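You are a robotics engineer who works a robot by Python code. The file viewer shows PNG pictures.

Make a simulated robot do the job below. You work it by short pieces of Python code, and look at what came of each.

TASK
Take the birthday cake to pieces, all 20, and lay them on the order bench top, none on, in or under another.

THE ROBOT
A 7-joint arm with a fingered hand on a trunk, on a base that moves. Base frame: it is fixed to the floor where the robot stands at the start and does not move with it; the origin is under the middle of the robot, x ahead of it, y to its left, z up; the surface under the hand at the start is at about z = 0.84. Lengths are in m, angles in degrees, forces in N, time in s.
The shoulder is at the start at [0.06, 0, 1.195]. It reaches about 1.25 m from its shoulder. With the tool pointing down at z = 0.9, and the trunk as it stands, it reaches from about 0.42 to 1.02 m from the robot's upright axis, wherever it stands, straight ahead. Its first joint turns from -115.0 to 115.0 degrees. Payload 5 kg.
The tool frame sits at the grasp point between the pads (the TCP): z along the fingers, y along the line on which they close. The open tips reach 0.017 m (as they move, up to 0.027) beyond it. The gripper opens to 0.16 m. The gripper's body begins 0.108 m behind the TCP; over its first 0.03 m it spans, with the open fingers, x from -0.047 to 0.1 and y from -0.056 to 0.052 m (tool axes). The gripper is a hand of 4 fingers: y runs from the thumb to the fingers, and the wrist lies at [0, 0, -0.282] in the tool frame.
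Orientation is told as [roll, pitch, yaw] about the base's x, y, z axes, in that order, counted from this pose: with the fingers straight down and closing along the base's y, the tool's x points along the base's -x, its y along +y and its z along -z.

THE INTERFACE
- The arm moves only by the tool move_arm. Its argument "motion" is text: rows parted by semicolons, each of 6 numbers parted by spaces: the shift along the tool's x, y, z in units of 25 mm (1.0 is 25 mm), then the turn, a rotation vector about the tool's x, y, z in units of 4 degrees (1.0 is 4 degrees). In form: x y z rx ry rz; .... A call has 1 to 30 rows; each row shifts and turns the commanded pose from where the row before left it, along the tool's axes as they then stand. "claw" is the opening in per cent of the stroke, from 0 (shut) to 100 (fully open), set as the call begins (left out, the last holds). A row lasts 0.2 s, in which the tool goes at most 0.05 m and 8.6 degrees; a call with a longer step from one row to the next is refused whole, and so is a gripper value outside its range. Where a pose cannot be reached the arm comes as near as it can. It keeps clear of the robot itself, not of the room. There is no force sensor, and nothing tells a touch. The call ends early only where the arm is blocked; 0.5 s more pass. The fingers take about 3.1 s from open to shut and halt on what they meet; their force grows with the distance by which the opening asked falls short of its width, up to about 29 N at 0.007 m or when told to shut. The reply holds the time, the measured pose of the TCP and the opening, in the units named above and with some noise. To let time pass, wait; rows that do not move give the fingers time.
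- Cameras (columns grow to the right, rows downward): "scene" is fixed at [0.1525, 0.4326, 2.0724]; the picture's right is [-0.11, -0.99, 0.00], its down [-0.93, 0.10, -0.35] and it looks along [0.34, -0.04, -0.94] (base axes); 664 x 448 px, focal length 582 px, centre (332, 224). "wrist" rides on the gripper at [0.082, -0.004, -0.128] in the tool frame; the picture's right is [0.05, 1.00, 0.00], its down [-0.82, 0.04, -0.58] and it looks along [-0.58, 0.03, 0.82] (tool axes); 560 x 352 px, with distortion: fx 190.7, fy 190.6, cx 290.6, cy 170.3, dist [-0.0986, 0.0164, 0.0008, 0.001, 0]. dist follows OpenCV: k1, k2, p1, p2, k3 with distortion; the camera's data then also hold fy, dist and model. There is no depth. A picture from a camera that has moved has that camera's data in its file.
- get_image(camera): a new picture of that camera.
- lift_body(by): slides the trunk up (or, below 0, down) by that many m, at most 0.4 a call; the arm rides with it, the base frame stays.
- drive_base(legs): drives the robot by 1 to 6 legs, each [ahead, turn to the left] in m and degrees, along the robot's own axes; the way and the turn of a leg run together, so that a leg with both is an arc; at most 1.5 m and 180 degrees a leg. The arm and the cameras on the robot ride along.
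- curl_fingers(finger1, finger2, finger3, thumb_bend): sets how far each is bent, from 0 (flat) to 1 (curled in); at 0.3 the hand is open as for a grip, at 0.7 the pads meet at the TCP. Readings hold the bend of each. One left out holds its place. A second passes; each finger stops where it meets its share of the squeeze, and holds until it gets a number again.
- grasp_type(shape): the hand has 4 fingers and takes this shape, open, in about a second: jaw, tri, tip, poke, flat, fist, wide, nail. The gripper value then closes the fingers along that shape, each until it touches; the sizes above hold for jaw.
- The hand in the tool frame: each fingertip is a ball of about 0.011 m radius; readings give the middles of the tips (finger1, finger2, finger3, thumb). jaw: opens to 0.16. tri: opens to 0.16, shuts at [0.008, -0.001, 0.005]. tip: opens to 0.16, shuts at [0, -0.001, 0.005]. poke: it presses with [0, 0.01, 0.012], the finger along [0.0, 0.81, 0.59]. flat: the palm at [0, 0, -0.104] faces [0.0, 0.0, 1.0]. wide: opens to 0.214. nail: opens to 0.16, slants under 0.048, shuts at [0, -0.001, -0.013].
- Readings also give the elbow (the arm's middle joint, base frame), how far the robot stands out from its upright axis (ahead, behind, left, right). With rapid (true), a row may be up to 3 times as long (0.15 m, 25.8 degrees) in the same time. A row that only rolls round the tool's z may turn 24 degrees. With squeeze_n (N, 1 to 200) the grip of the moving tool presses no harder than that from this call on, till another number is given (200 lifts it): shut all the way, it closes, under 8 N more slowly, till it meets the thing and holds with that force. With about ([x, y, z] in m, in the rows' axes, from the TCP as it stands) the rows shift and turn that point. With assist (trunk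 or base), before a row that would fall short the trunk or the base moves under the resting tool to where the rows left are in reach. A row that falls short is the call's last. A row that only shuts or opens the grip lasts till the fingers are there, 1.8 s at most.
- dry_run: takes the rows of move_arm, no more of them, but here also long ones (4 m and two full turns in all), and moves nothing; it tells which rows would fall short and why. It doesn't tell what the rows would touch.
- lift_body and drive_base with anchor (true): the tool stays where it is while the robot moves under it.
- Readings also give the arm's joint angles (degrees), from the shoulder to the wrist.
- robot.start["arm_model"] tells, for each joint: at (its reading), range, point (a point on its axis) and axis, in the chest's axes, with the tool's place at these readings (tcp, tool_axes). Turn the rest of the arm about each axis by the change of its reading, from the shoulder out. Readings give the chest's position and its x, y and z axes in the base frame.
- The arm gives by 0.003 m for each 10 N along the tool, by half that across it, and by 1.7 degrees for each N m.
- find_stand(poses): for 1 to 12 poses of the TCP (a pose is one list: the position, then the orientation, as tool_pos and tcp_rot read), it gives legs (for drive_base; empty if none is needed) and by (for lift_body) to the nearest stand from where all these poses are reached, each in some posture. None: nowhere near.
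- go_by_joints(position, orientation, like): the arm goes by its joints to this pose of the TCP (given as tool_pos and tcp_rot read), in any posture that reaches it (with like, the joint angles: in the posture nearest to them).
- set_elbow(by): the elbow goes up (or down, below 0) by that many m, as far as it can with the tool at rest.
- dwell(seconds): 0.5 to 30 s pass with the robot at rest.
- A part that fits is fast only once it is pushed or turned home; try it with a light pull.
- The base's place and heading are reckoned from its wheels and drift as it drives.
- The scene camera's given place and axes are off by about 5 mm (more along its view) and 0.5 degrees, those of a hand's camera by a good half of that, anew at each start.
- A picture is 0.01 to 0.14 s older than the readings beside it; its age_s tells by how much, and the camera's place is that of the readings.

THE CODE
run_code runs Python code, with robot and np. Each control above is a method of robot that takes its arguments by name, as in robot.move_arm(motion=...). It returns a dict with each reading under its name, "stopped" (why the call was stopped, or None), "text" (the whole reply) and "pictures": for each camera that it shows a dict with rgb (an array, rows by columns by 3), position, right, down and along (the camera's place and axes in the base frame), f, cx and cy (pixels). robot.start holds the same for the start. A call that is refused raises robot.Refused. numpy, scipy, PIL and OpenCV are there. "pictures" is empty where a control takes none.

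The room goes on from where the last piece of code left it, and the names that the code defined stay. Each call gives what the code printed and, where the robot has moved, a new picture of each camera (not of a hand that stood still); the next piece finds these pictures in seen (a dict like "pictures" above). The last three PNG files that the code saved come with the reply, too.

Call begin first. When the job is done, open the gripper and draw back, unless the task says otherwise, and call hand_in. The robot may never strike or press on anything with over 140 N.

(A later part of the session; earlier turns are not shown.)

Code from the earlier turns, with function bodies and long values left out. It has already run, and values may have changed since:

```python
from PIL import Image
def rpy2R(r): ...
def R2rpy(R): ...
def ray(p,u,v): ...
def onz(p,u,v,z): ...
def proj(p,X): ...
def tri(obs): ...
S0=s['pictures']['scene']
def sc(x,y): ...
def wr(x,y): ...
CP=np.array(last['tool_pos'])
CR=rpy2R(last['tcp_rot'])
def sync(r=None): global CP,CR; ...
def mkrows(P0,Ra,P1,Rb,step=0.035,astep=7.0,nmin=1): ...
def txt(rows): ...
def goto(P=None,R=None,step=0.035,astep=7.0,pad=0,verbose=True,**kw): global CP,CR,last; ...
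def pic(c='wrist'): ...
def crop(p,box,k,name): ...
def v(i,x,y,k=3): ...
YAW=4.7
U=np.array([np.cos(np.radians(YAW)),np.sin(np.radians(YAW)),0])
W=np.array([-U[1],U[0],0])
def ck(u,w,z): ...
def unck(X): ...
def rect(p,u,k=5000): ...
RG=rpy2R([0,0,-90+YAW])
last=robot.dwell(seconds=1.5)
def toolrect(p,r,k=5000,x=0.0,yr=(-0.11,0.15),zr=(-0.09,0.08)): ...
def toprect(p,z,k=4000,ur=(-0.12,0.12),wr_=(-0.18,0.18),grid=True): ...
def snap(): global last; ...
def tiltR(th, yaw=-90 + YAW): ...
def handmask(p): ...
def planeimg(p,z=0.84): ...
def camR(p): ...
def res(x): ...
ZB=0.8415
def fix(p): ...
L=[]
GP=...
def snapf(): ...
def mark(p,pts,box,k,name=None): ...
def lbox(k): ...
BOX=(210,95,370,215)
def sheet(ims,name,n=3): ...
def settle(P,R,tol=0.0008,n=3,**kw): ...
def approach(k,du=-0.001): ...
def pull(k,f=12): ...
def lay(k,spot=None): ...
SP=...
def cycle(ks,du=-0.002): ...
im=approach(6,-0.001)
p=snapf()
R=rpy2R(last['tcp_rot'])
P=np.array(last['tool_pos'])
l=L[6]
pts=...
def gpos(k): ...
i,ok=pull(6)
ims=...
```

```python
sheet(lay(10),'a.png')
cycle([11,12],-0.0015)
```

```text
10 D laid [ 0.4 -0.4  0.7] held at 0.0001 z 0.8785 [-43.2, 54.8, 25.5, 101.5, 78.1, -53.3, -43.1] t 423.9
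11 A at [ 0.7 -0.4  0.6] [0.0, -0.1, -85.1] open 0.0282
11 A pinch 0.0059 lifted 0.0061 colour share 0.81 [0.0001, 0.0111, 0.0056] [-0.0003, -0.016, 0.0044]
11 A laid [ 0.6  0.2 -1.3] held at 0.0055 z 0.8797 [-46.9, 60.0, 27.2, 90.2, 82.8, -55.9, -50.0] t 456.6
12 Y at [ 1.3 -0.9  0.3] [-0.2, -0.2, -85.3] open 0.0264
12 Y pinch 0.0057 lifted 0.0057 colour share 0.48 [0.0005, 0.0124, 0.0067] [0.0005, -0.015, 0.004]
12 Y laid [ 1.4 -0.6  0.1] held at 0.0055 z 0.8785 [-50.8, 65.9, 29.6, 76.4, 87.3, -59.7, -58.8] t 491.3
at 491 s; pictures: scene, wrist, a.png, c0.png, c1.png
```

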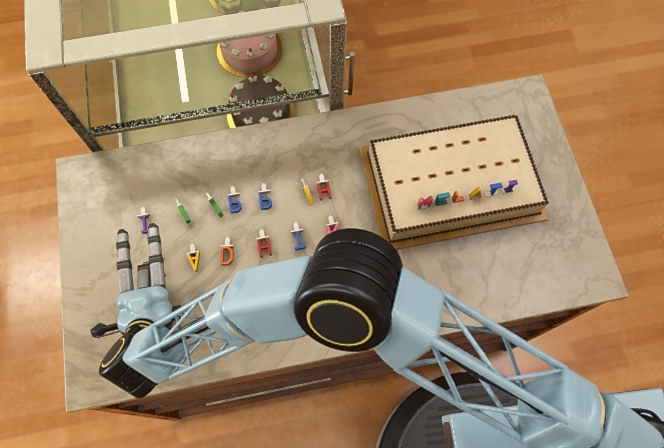

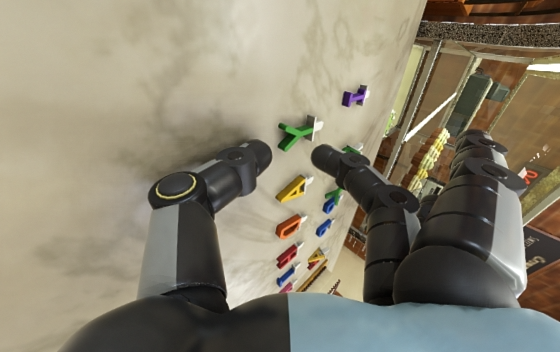

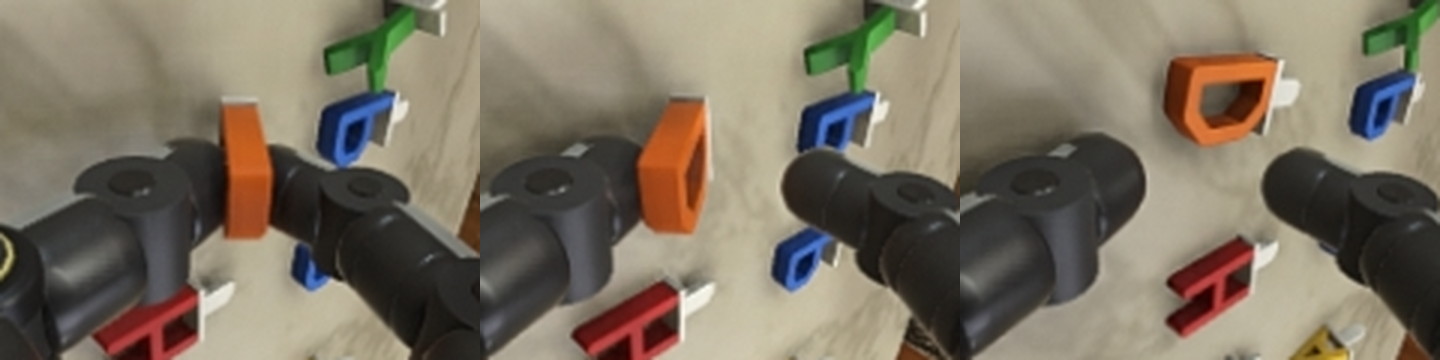

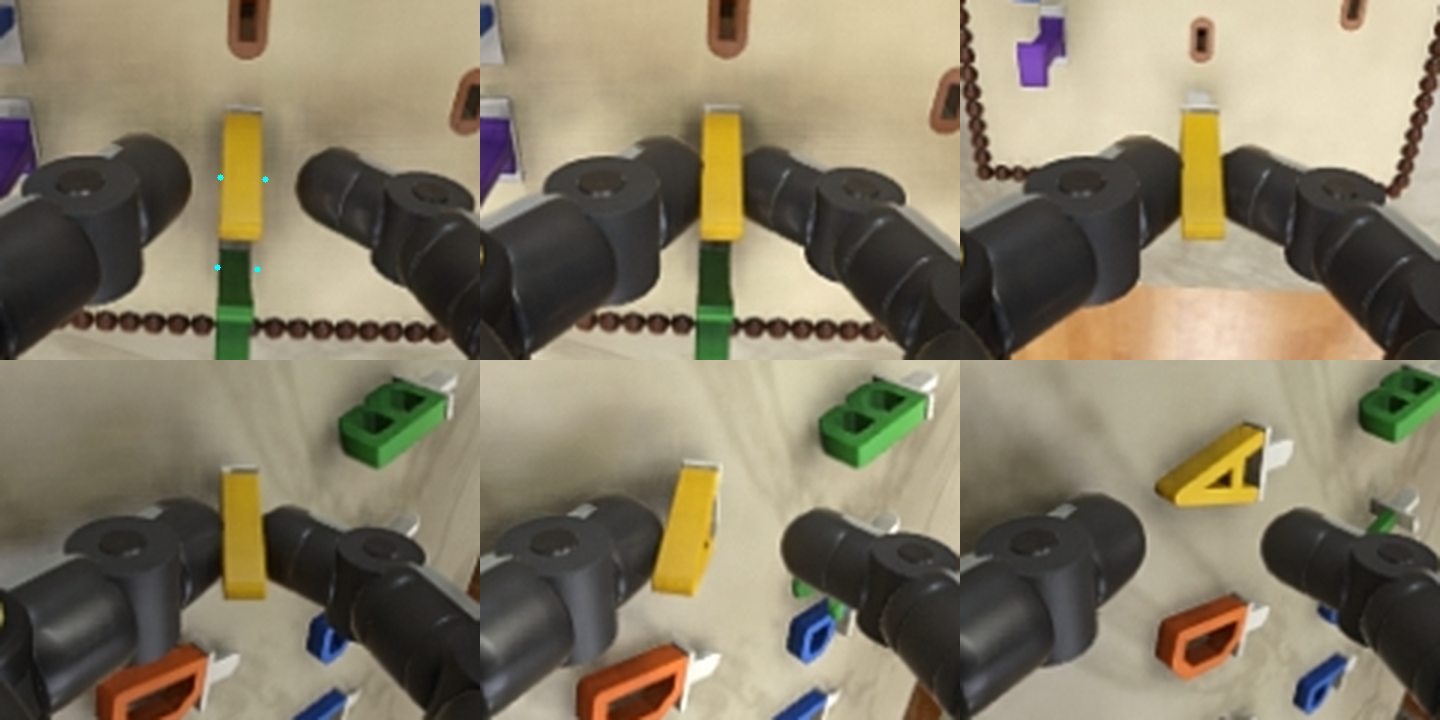

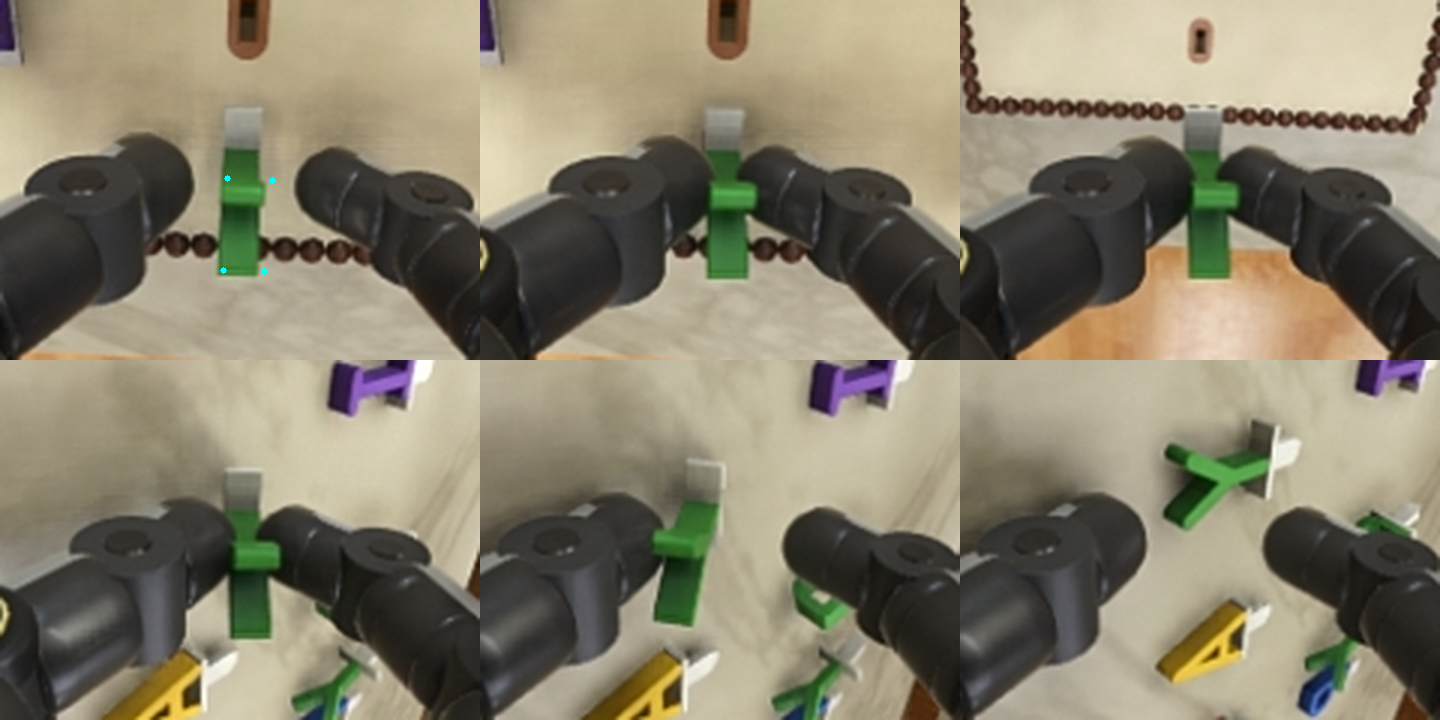

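```python
GP['M']=(0,0.932);GP['E']=(0.002,0.935);GP['L']=(0.0105,0.930)
cycle([13,14],-0.001)
im=approach(15,-0.001)
p=snapf();l=L[15]
mark(p,[ck(l['u']+a,l['w']+b,z) for a in(-.005,.005) for b,z in ((.013,0.946),(.008,0.946),(.013,0.93),(.008,0.93),(.014,0.906))],(240,115,340,195),12,'a.png');
```

```text
13 M at [ 1.  -0.1 -2.3] [0.0, -0.1, -85.4] open 0.0281
13 M pinch 0.006 lifted 0.0059 colour share 0.81 [-0.0002, 0.0112, 0.0056] [0.0005, -0.0168, 0.0038]
13 M laid [-1.3  0.5  2.4] held at 0.0064 z 0.8788 [-27.1, 47.7, 32.8, 138.2, 56.3, -63.9, -17.1] t 523.0
14 E at [-0.1  0.7  1.6] [0.1, -0.2, -85.5] open 0.0267
14 E pinch 0.0062 lifted 0.0062 colour share 0.8 [0.0, 0.0135, 0.0061] [0.0, -0.0142, 0.0041]
14 E laid [0.2 0.3 0.7] held at 0.0062 z 0.878 [-33.0, 49.5, 34.1, 129.6, 64.4, -63.4, -22.8] t 554.2
15 L at [-0.6 -0.1 -0.7] [-0.1, -0.3, -85.4] open 0.0277
at 564 s; pictures: scene, wrist, c0.png, c1.png, a.png
```

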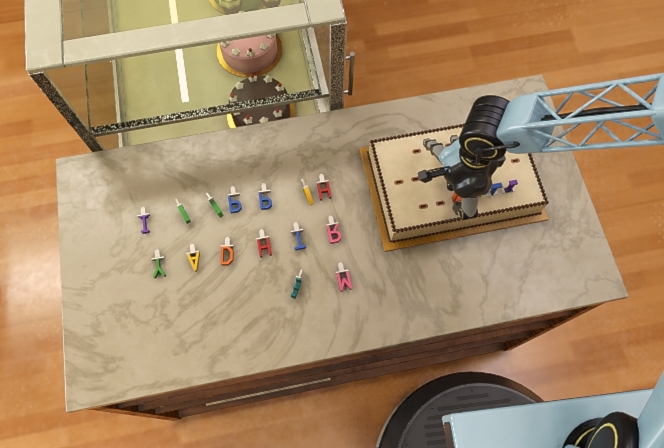

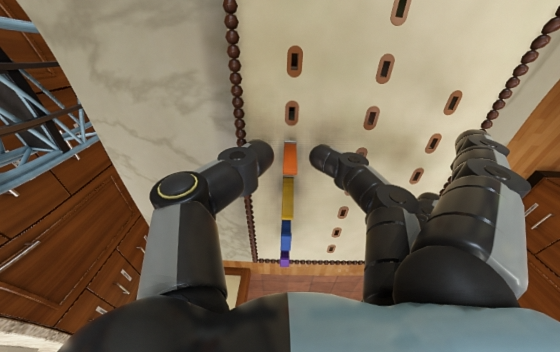

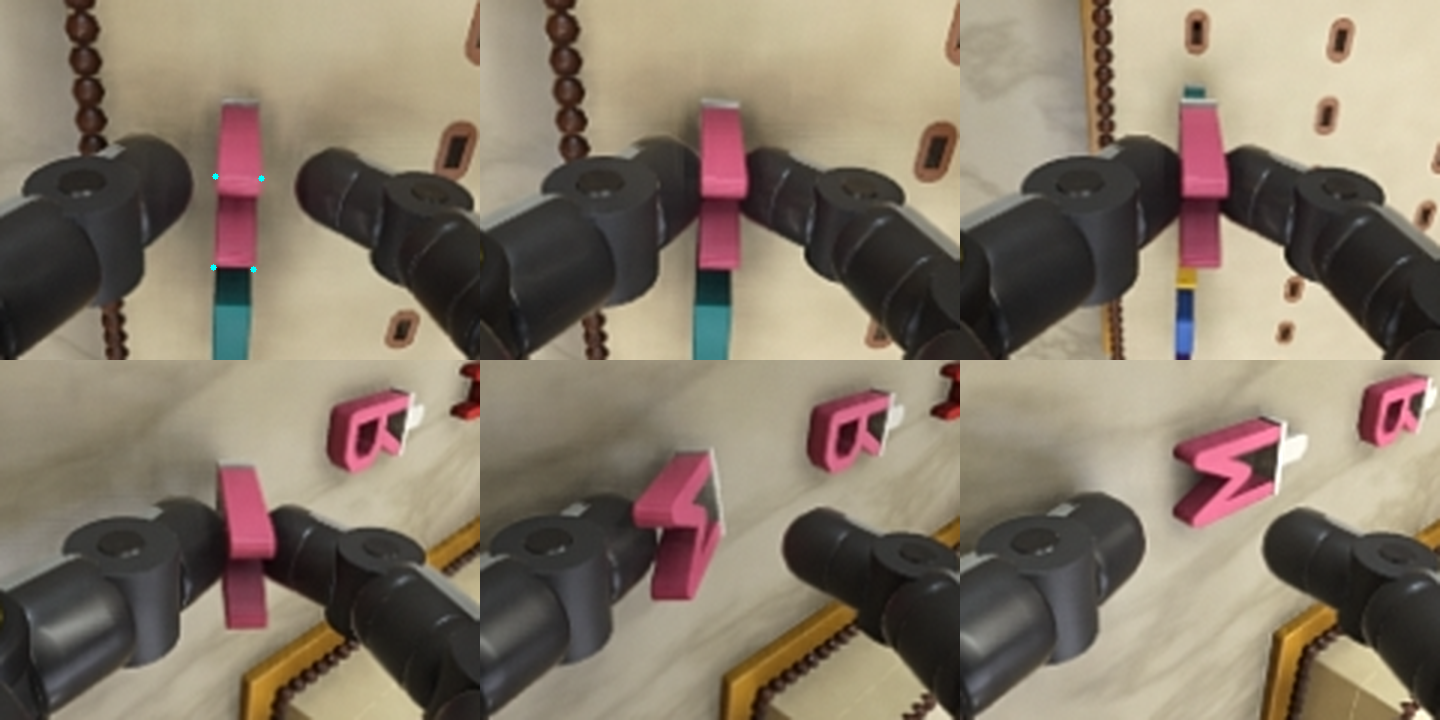

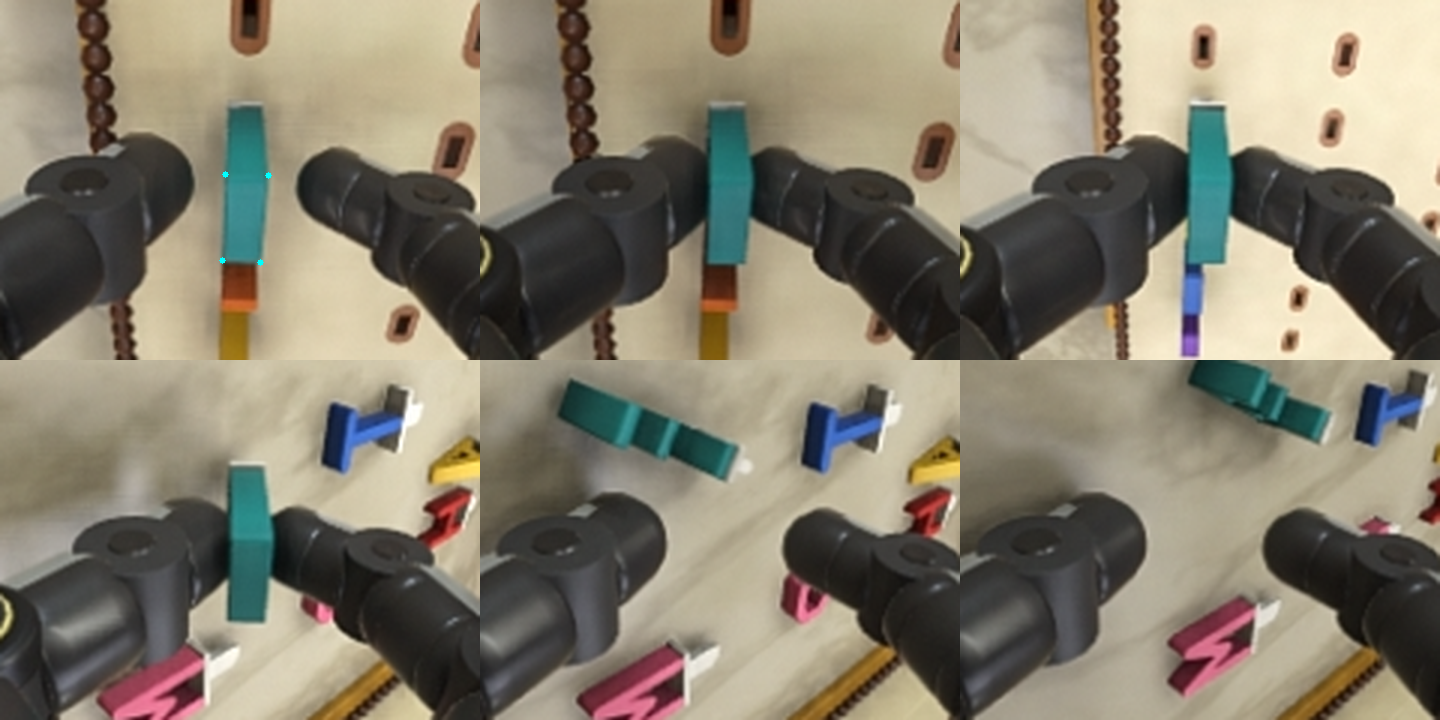

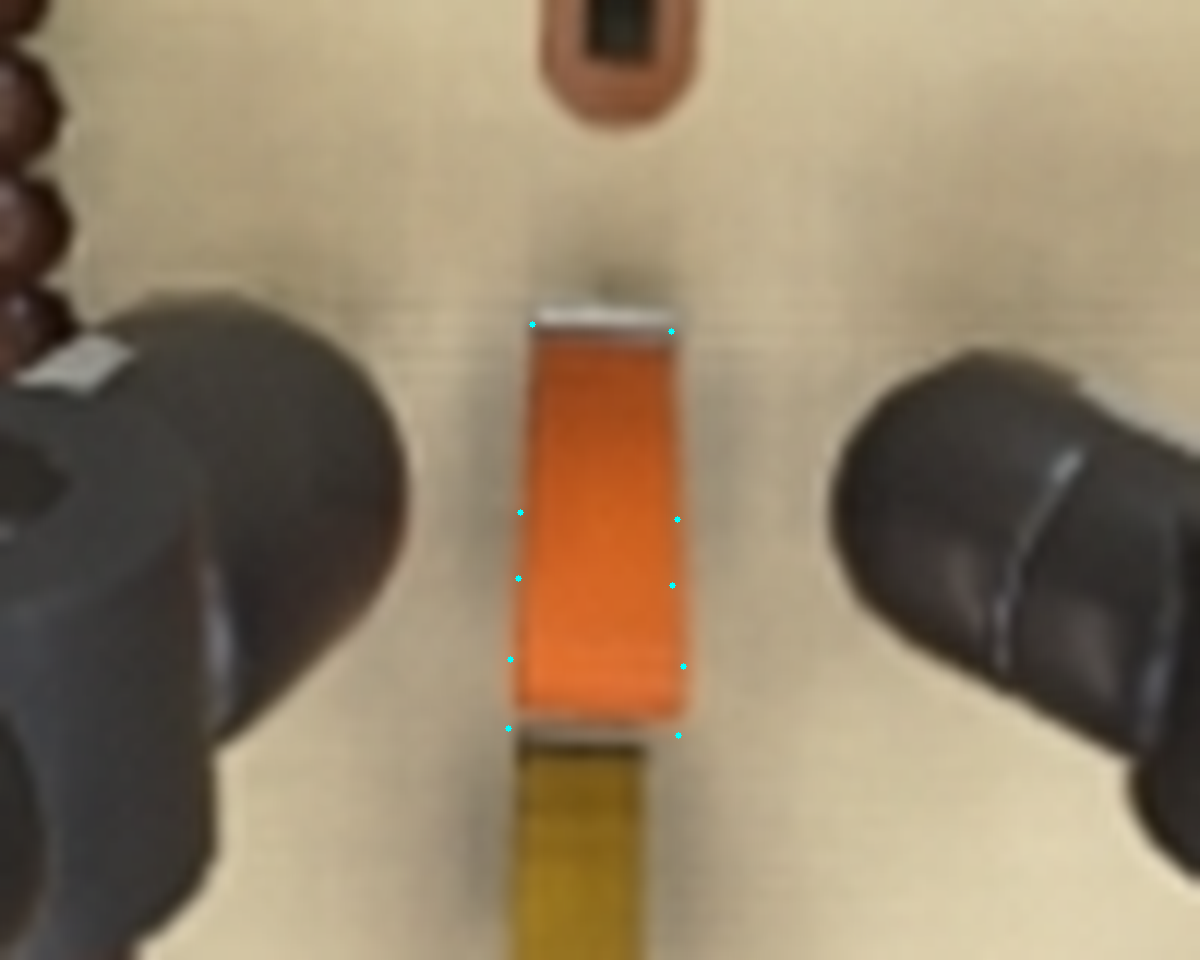

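```python
goto(CP-0.0015*W,pad=2)
ims=[mark(snapf(),[],BOX,3)];i,ok=pull(15);ims+=i;print(ok);sheet(ims,'a.png')
```

```text
t 564.4 pos [0.61, 0.1073, 0.9352] rot [-0.1, -0.3, -85.4] err [ 5.6 -0.9  7.5] 0.3 open 0.0277 
15 L pinch 0.0056 lifted 0.0056 colour share 0.74 [0.0003, 0.0136, 0.0065] [-0.0003, -0.0154, 0.0048]
True
at 570 s; pictures: scene, wrist, a.png
```

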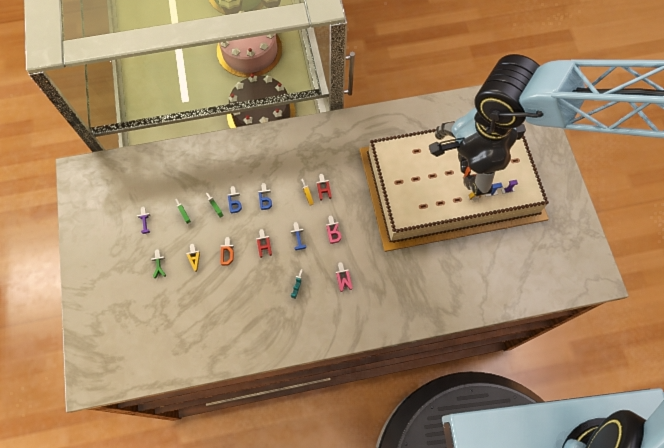

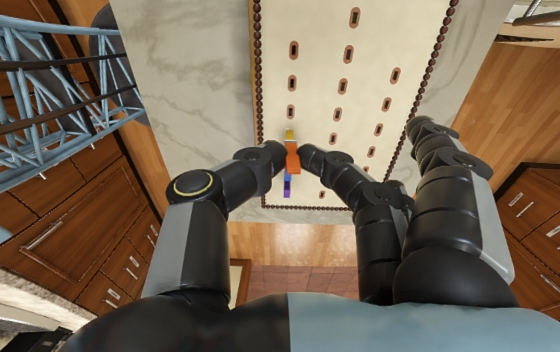

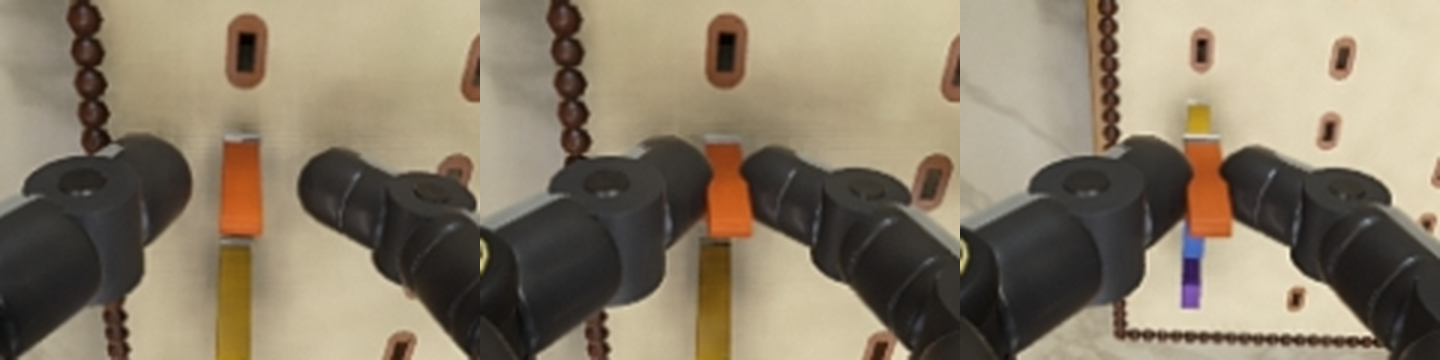

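```python
last=robot.dwell(seconds=0.5);CP=np.array(last['tool_pos'])
SP[15:]=[(-0.17,w) for w in (0.475,0.55,0.63,0.71)]
sheet(lay(15),'a.png')
cycle([16],-0.001)
print(CP-np.array(last['tool_pos']))
```

```text
15 L laid [ 0.  -0.3  0.7] held at 0.0054 z 0.8767 [-37.6, 55.1, 38.2, 116.3, 72.0, -66.5, -32.2] t 584.1
16 A at [-0.1  0.4  0.8] [0.2, 0.1, -85.1] open 0.0279
16 A pinch 0.0071 lifted 0.0066 colour share 0.82 [-0.0001, 0.0108, 0.0063] [-0.0006, -0.0165, 0.0031]
16 A laid [-0.   1.2 -0.1] held at 0.0067 z 0.8775 [-44.3, 57.7, 36.4, 105.9, 77.1, -65.9, -37.5] t 614.1
[-0.00104876 -0.00177522  0.0024652 ]
at 614 s; pictures: scene, wrist, a.png, c0.png
```

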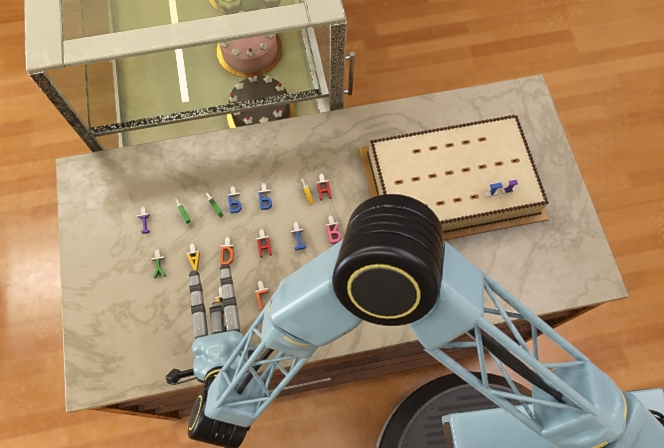

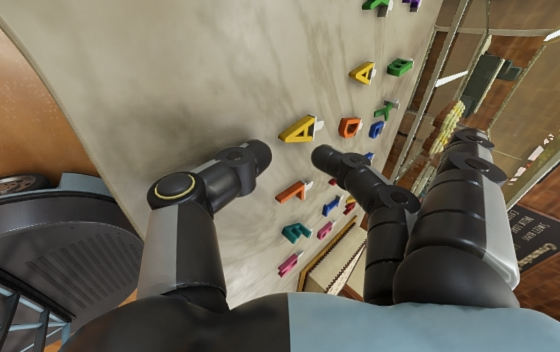

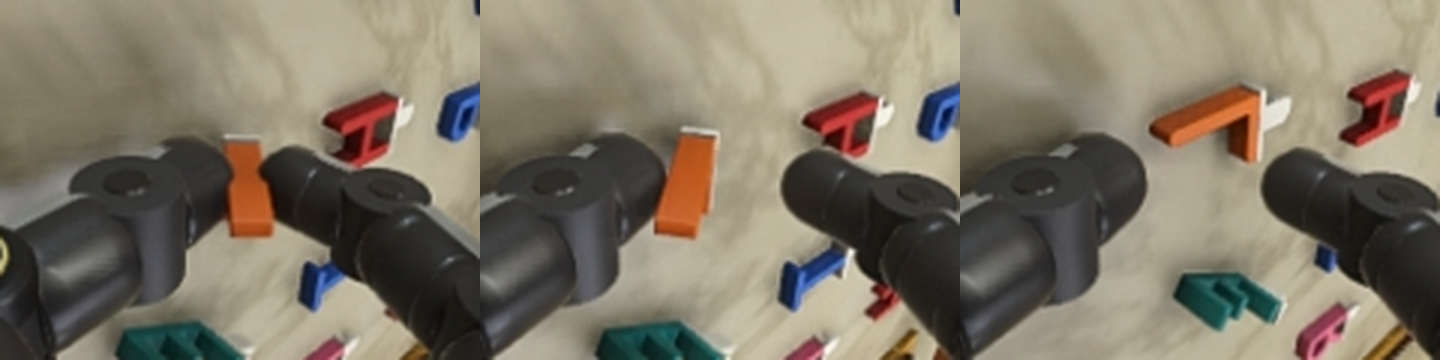

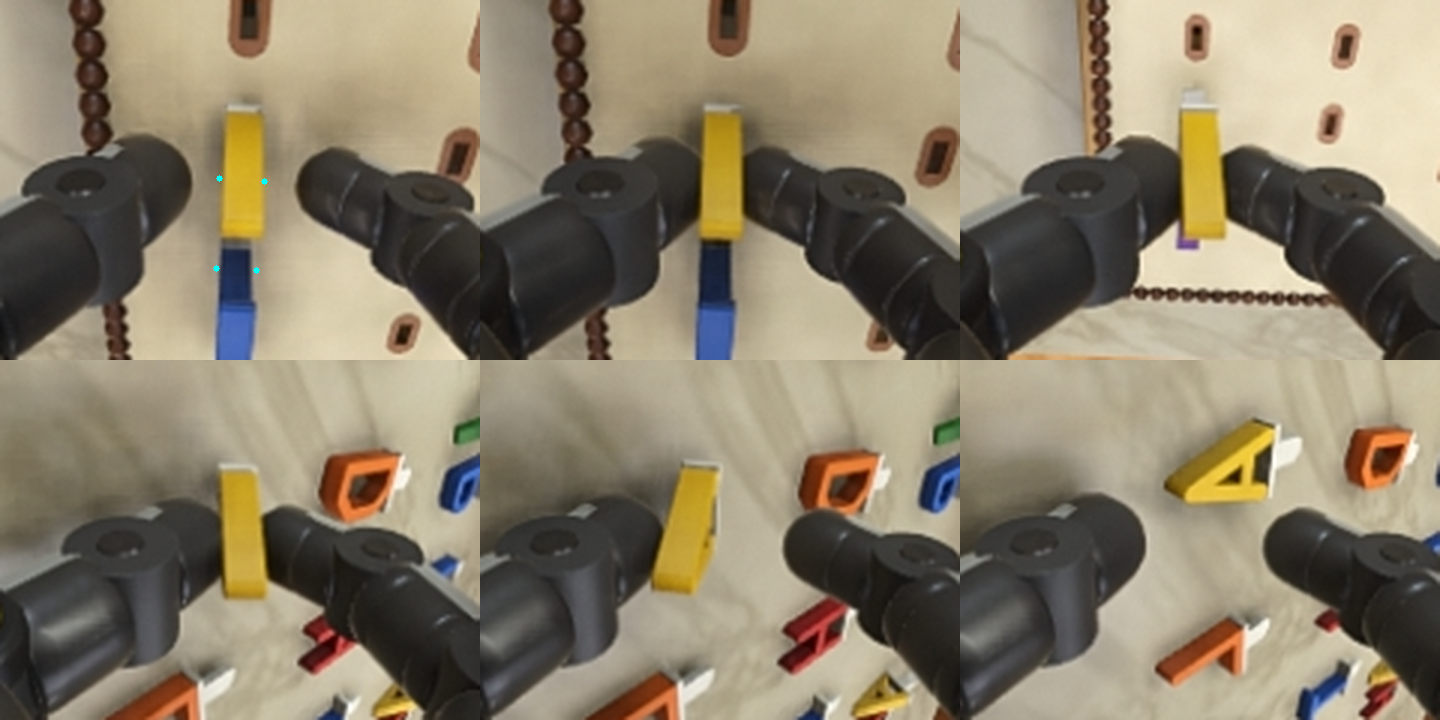

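```python
cycle([17,18],-0.0012)
if last['opening']>0.02:
    goto([CP[0],CP[1],0.97],step=0.025,verbose=False)
    goto(ck(-0.1,0.40,1.06),RG,verbose=False)
    goto(ck(-0.05,0.0,1.10),RG)
```

```text
17 T at [ 0.7  0.7 -0.4] [0.1, -0.1, -85.3] open 0.0268
17 T pinch 0.0063 lifted 0.0063 colour share 0.65 [0.0005, 0.0134, 0.0055] [0.0004, -0.0136, 0.0039]
17 T laid [ 0.5 -0.9  0.2] held at 0.0064 z 0.8781 [-49.4, 61.1, 36.3, 93.9, 82.3, -66.8, -45.2] t 646.1
18 I at [ 0.7 -0.5  0.5] [0.1, -0.1, -85.4] open 0.0287
18 I pinch 0.008 lifted 0.0075 colour share 0.72 [0.0, 0.0128, 0.0064] [-0.0002, -0.0153, 0.0027]
18 I laid [-1.3  0.6 -0.6] held at 0.0071 z 0.8804 [-54.6, 66.7, 36.8, 79.5, 85.4, -69.0, -53.0] t 679.5
t 686.1 pos [0.6249, 0.0801, 1.1008] rot [0.0, 0.1, -85.4] err [ 3.1 -2.1  0.8] 0.1 open 0.0327
at 686 s; pictures: scene, wrist, c0.png, c1.png
```

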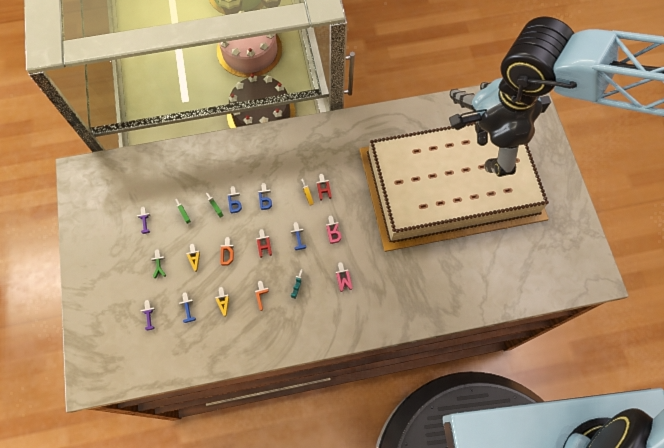

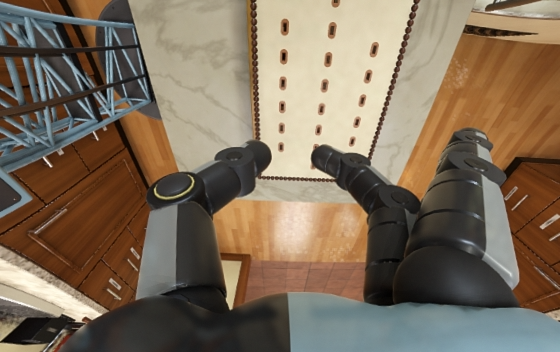

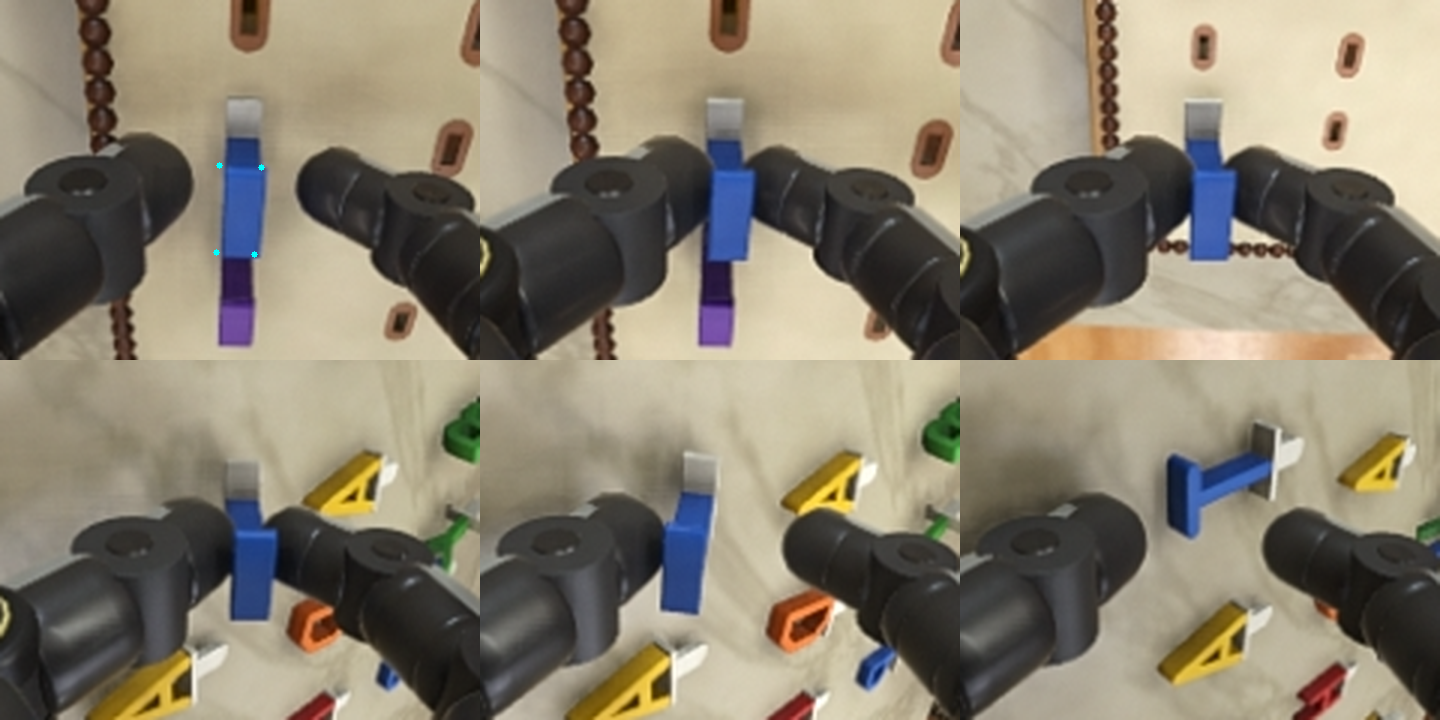

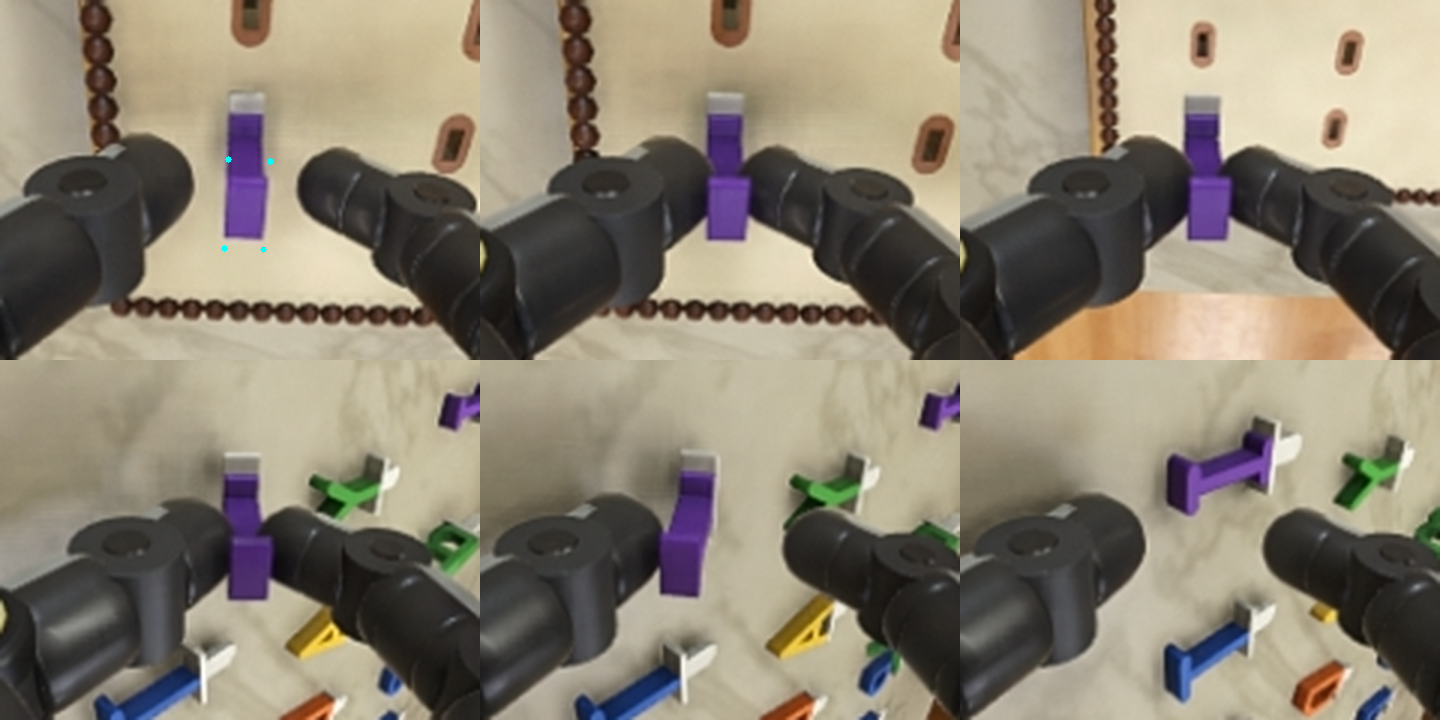

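```python
CP=np.array(last['tool_pos'])
R1=rpy2R([0,0,YAW])
goto(ck(-0.05,0.15,1.08),R1,claw=100,verbose=False)
F=[]
for u,w in [(0.07,0.33),(0.07,0.55)]:
    goto(ck(u,w,0.98),R1,pad=3);robot.dwell(seconds=0.5);F.append(snapf())
Image.fromarray(toprect(F[0],ZB+0.006,k=4000,ur=(-0.16,0.11),wr_=(0.16,0.50))).save('a.png')
Image.fromarray(toprect(F[1],ZB+0.006,k=4000,ur=(-0.16,0.11),wr_=(0.39,0.73))).save('b.png')
```

```text
t 690.5 pos [0.6167, 0.2034, 1.0786] rot [-0.1, 0.3, -15.6] err [ -97.6 -217.5   98.6] 20.3 open 0.1601 
t 692.9 pos [0.6649, 0.3856, 1.0769] rot [-0.4, 0.2, -16.1] err [ -31.4 -254.6   96.9] 20.8 open 0.1601
at 693 s; pictures: scene, wrist, a.png, b.png
```

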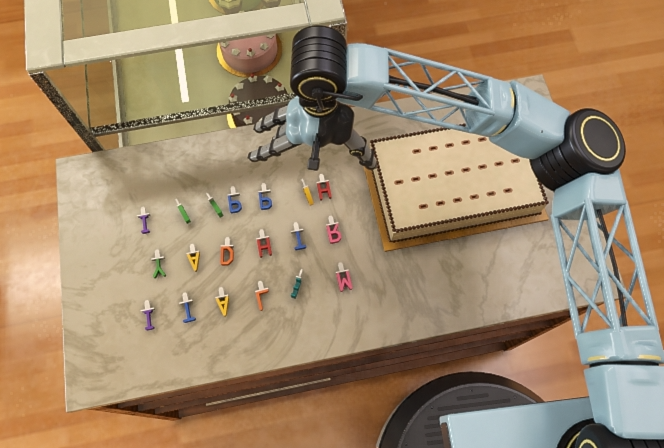

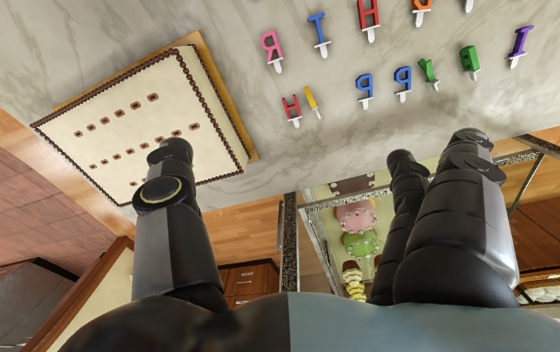

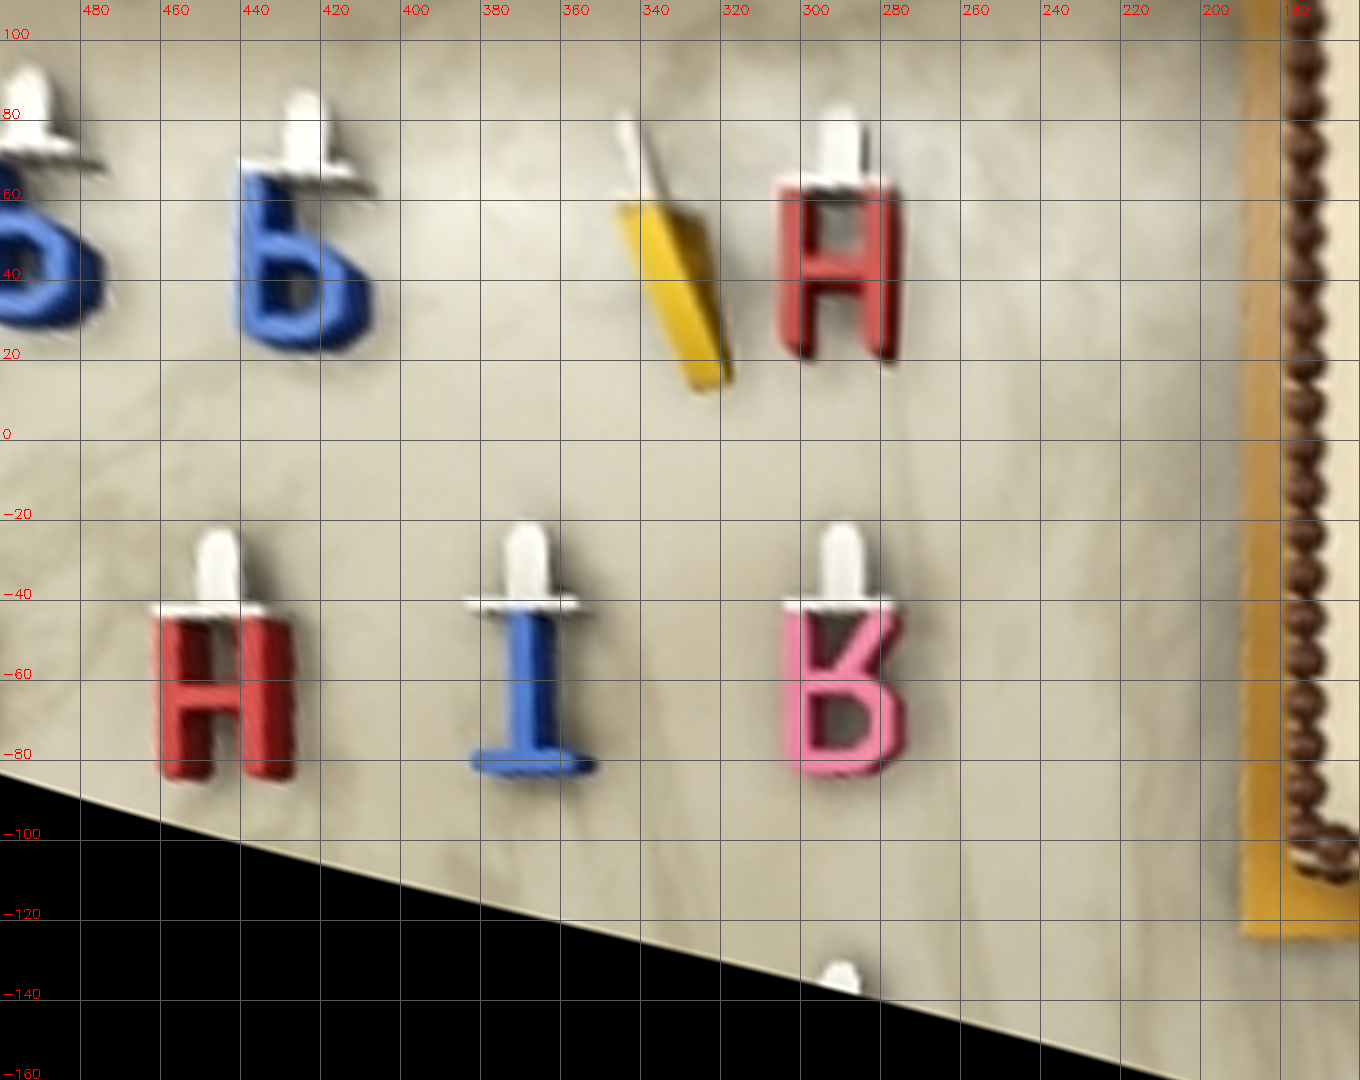

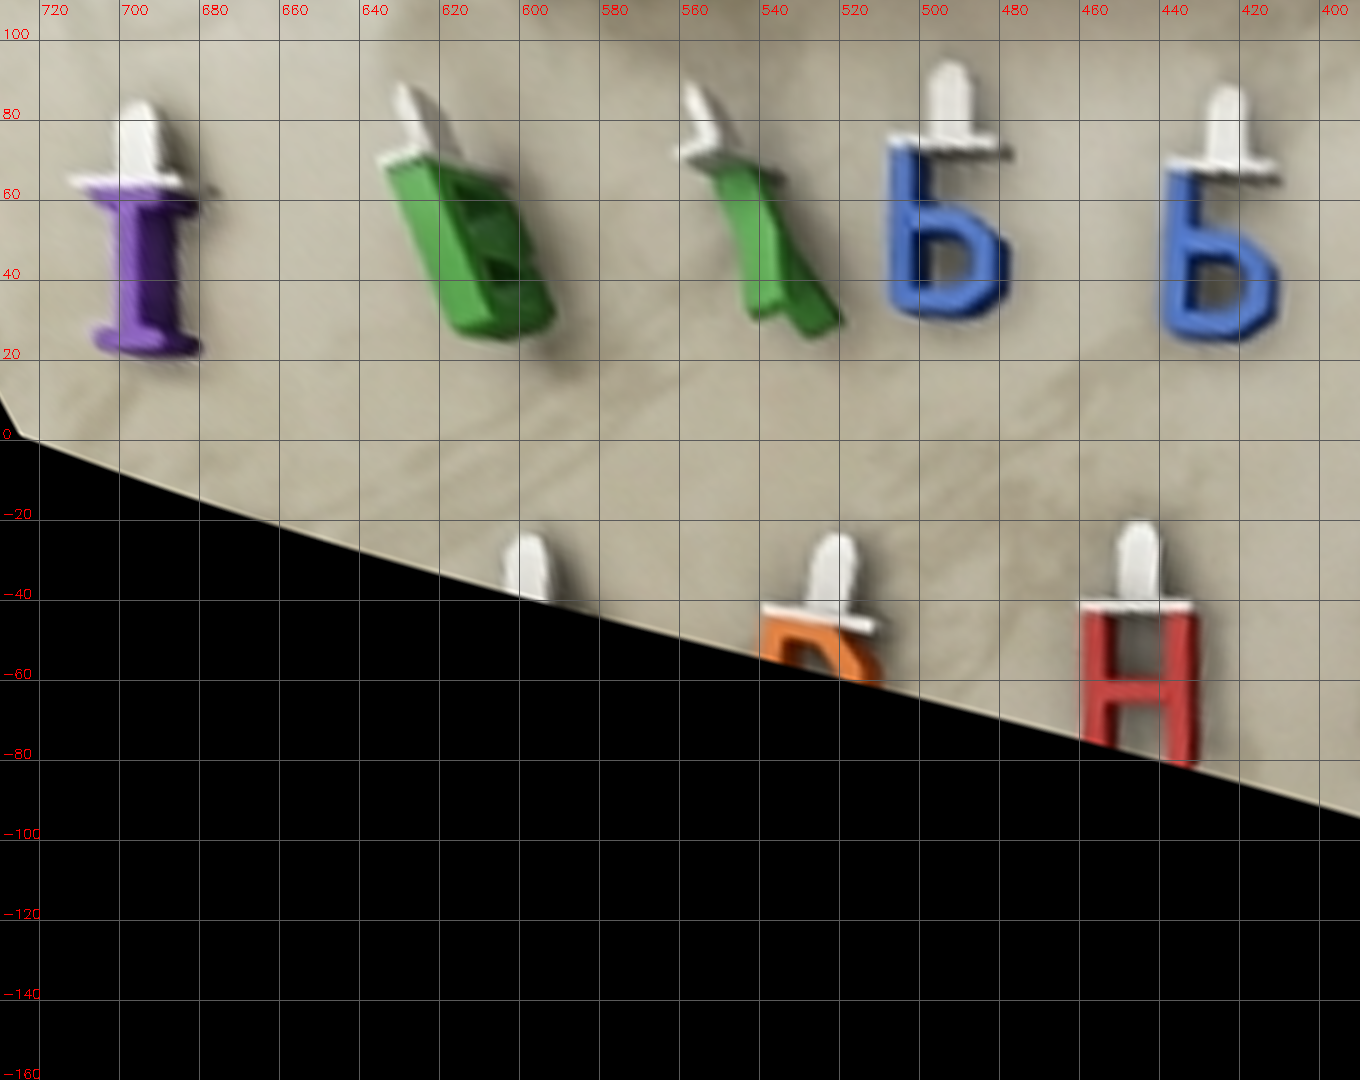

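```python
print(last['text'])
last=robot.dwell(seconds=0.5);sync()
rows=mkrows(CP,CR,np.array([0.55,0.15,1.19]),rpy2R([0,0,-60]))
print(robot.dry_run(motion=txt(rows))['text'])
```

```text
time: 692.9
tool_pos: [0.6649, 0.3856, 1.0769]
tcp_rot: [-0.4, 0.2, -16.1]
opening: 0.1601
shape: tip
bend: [0.02, 0.3, 0.02, 0.28]
fingertips: [[0.0302, 0.1219, -0.0128], [0.0003, 0.0912, 0.0057], [-0.0305, 0.1235, -0.0146], [0.0007, -0.0932, 0.004]]
joint angles: [8.4, 88.8, 110.7, 89.7, 91.4, -111.0, -172.2]
elbow: [0.5592, -0.0325, 1.1951]
out of reach, approached as far as the arm can: row 7 (row 7: joint 6, 7 at its end (1 is at the shoulder); short by 0.032 m and 0.0 degrees)
joints allow a turn about the tool's z of: [340.0, 0.0]
trunk travel left (down, up): [-0.544, 0.446]
robot x, y, heading: [-0.0037, 0.0021, 0.1]
stands out: [0.741, 0.31, 0.529, 0.35]
chest position: [-0.0001, 0.0007, 1.1712]
chest axes: [[1.0, -0.0001, -0.0005], [0.0001, 1.0, -0.0002], [0.0005, 0.0002, 1.0]]
every row is in reach
fingertips at the last pose, as now bent (base frame): [[0.64, 0.236, 1.205], [0.629, 0.195, 1.186], [0.672, 0.185, 1.207], [0.47, 0.102, 1.188]]
at 694 s; pictures: scene, wrist
```

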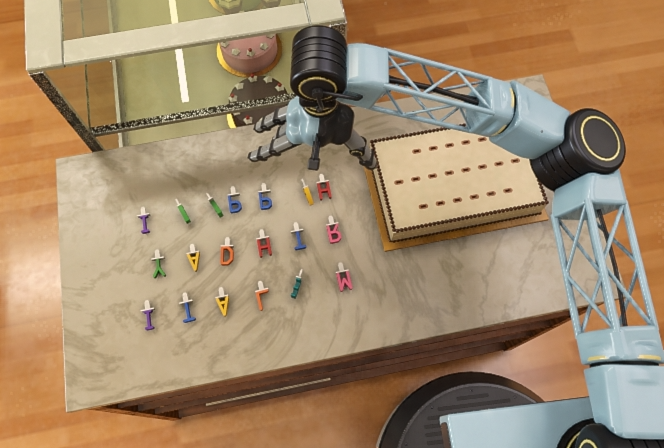

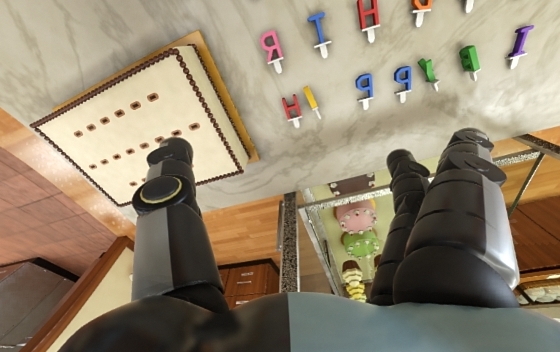

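```python
goto([0.63,0.33,1.16],rpy2R([0,0,-90]),step=0.02);print(last['joint angles'],last['elbow'])
sync()
goto([0.52,-0.12,1.25],rpy2R([0,0,-110]),step=0.025);print(last['text'])
last=robot.dwell(seconds=3)
ps=pic('scene')
crop(ps,(120,100,570,345),3,'a.png')
d=np.abs(ps['rgb'].astype(int)-S0['rgb'].astype(int)).max(2)
Image.fromarray(np.clip(d*3,0,255).astype(np.uint8)).resize((1328,896)).save('b.png')
```

```text
t 696.6 pos [0.6286, 0.3285, 1.1613] rot [-0.1, 0.0, -90.0] err [-1.4 -1.5  1.3] 0.1 open 0.1601 
[19.2, 68.3, 100.1, 95.6, 112.9, -97.2, -100.2] [0.5083, -0.115, 1.3694]
t 700.9 pos [0.5231, -0.12, 1.2511] rot [0.4, -0.3, -109.9] err [3.1 0.  1.1] 0.5 open 0.1601 
time: 700.9
tool_pos: [0.5231, -0.12, 1.2511]
tcp_rot: [0.4, -0.3, -109.9]
opening: 0.1601
shape: tip
bend: [0.02, 0.3, 0.02, 0.28]
fingertips: [[0.0302, 0.1232, -0.0126], [0.0003, 0.0912, 0.0057], [-0.0305, 0.1235, -0.0146], [0.0007, -0.0932, 0.004]]
joint angles: [80.2, 60.1, 115.2, 115.2, 127.3, -97.0, -115.9]
elbow: [0.1731, -0.4093, 1.4505]
joints allow a turn about the tool's z of: [330.0, -60.0]
trunk travel left (down, up): [-0.54, 0.45]
robot x, y, heading: [-0.0036, 0.0021, 0.1]
stands out: [0.665, 0.31, 0.35, 0.506]
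chest position: [0.0002, -0.0009, 1.1858]
chest axes: [[1.0, 0.0001, 0.0002], [-0.0001, 1.0, -0.0002], [-0.0002, 0.0002, 1.0]]
at 704 s; pictures: scene, wrist, a.png, b.png
```

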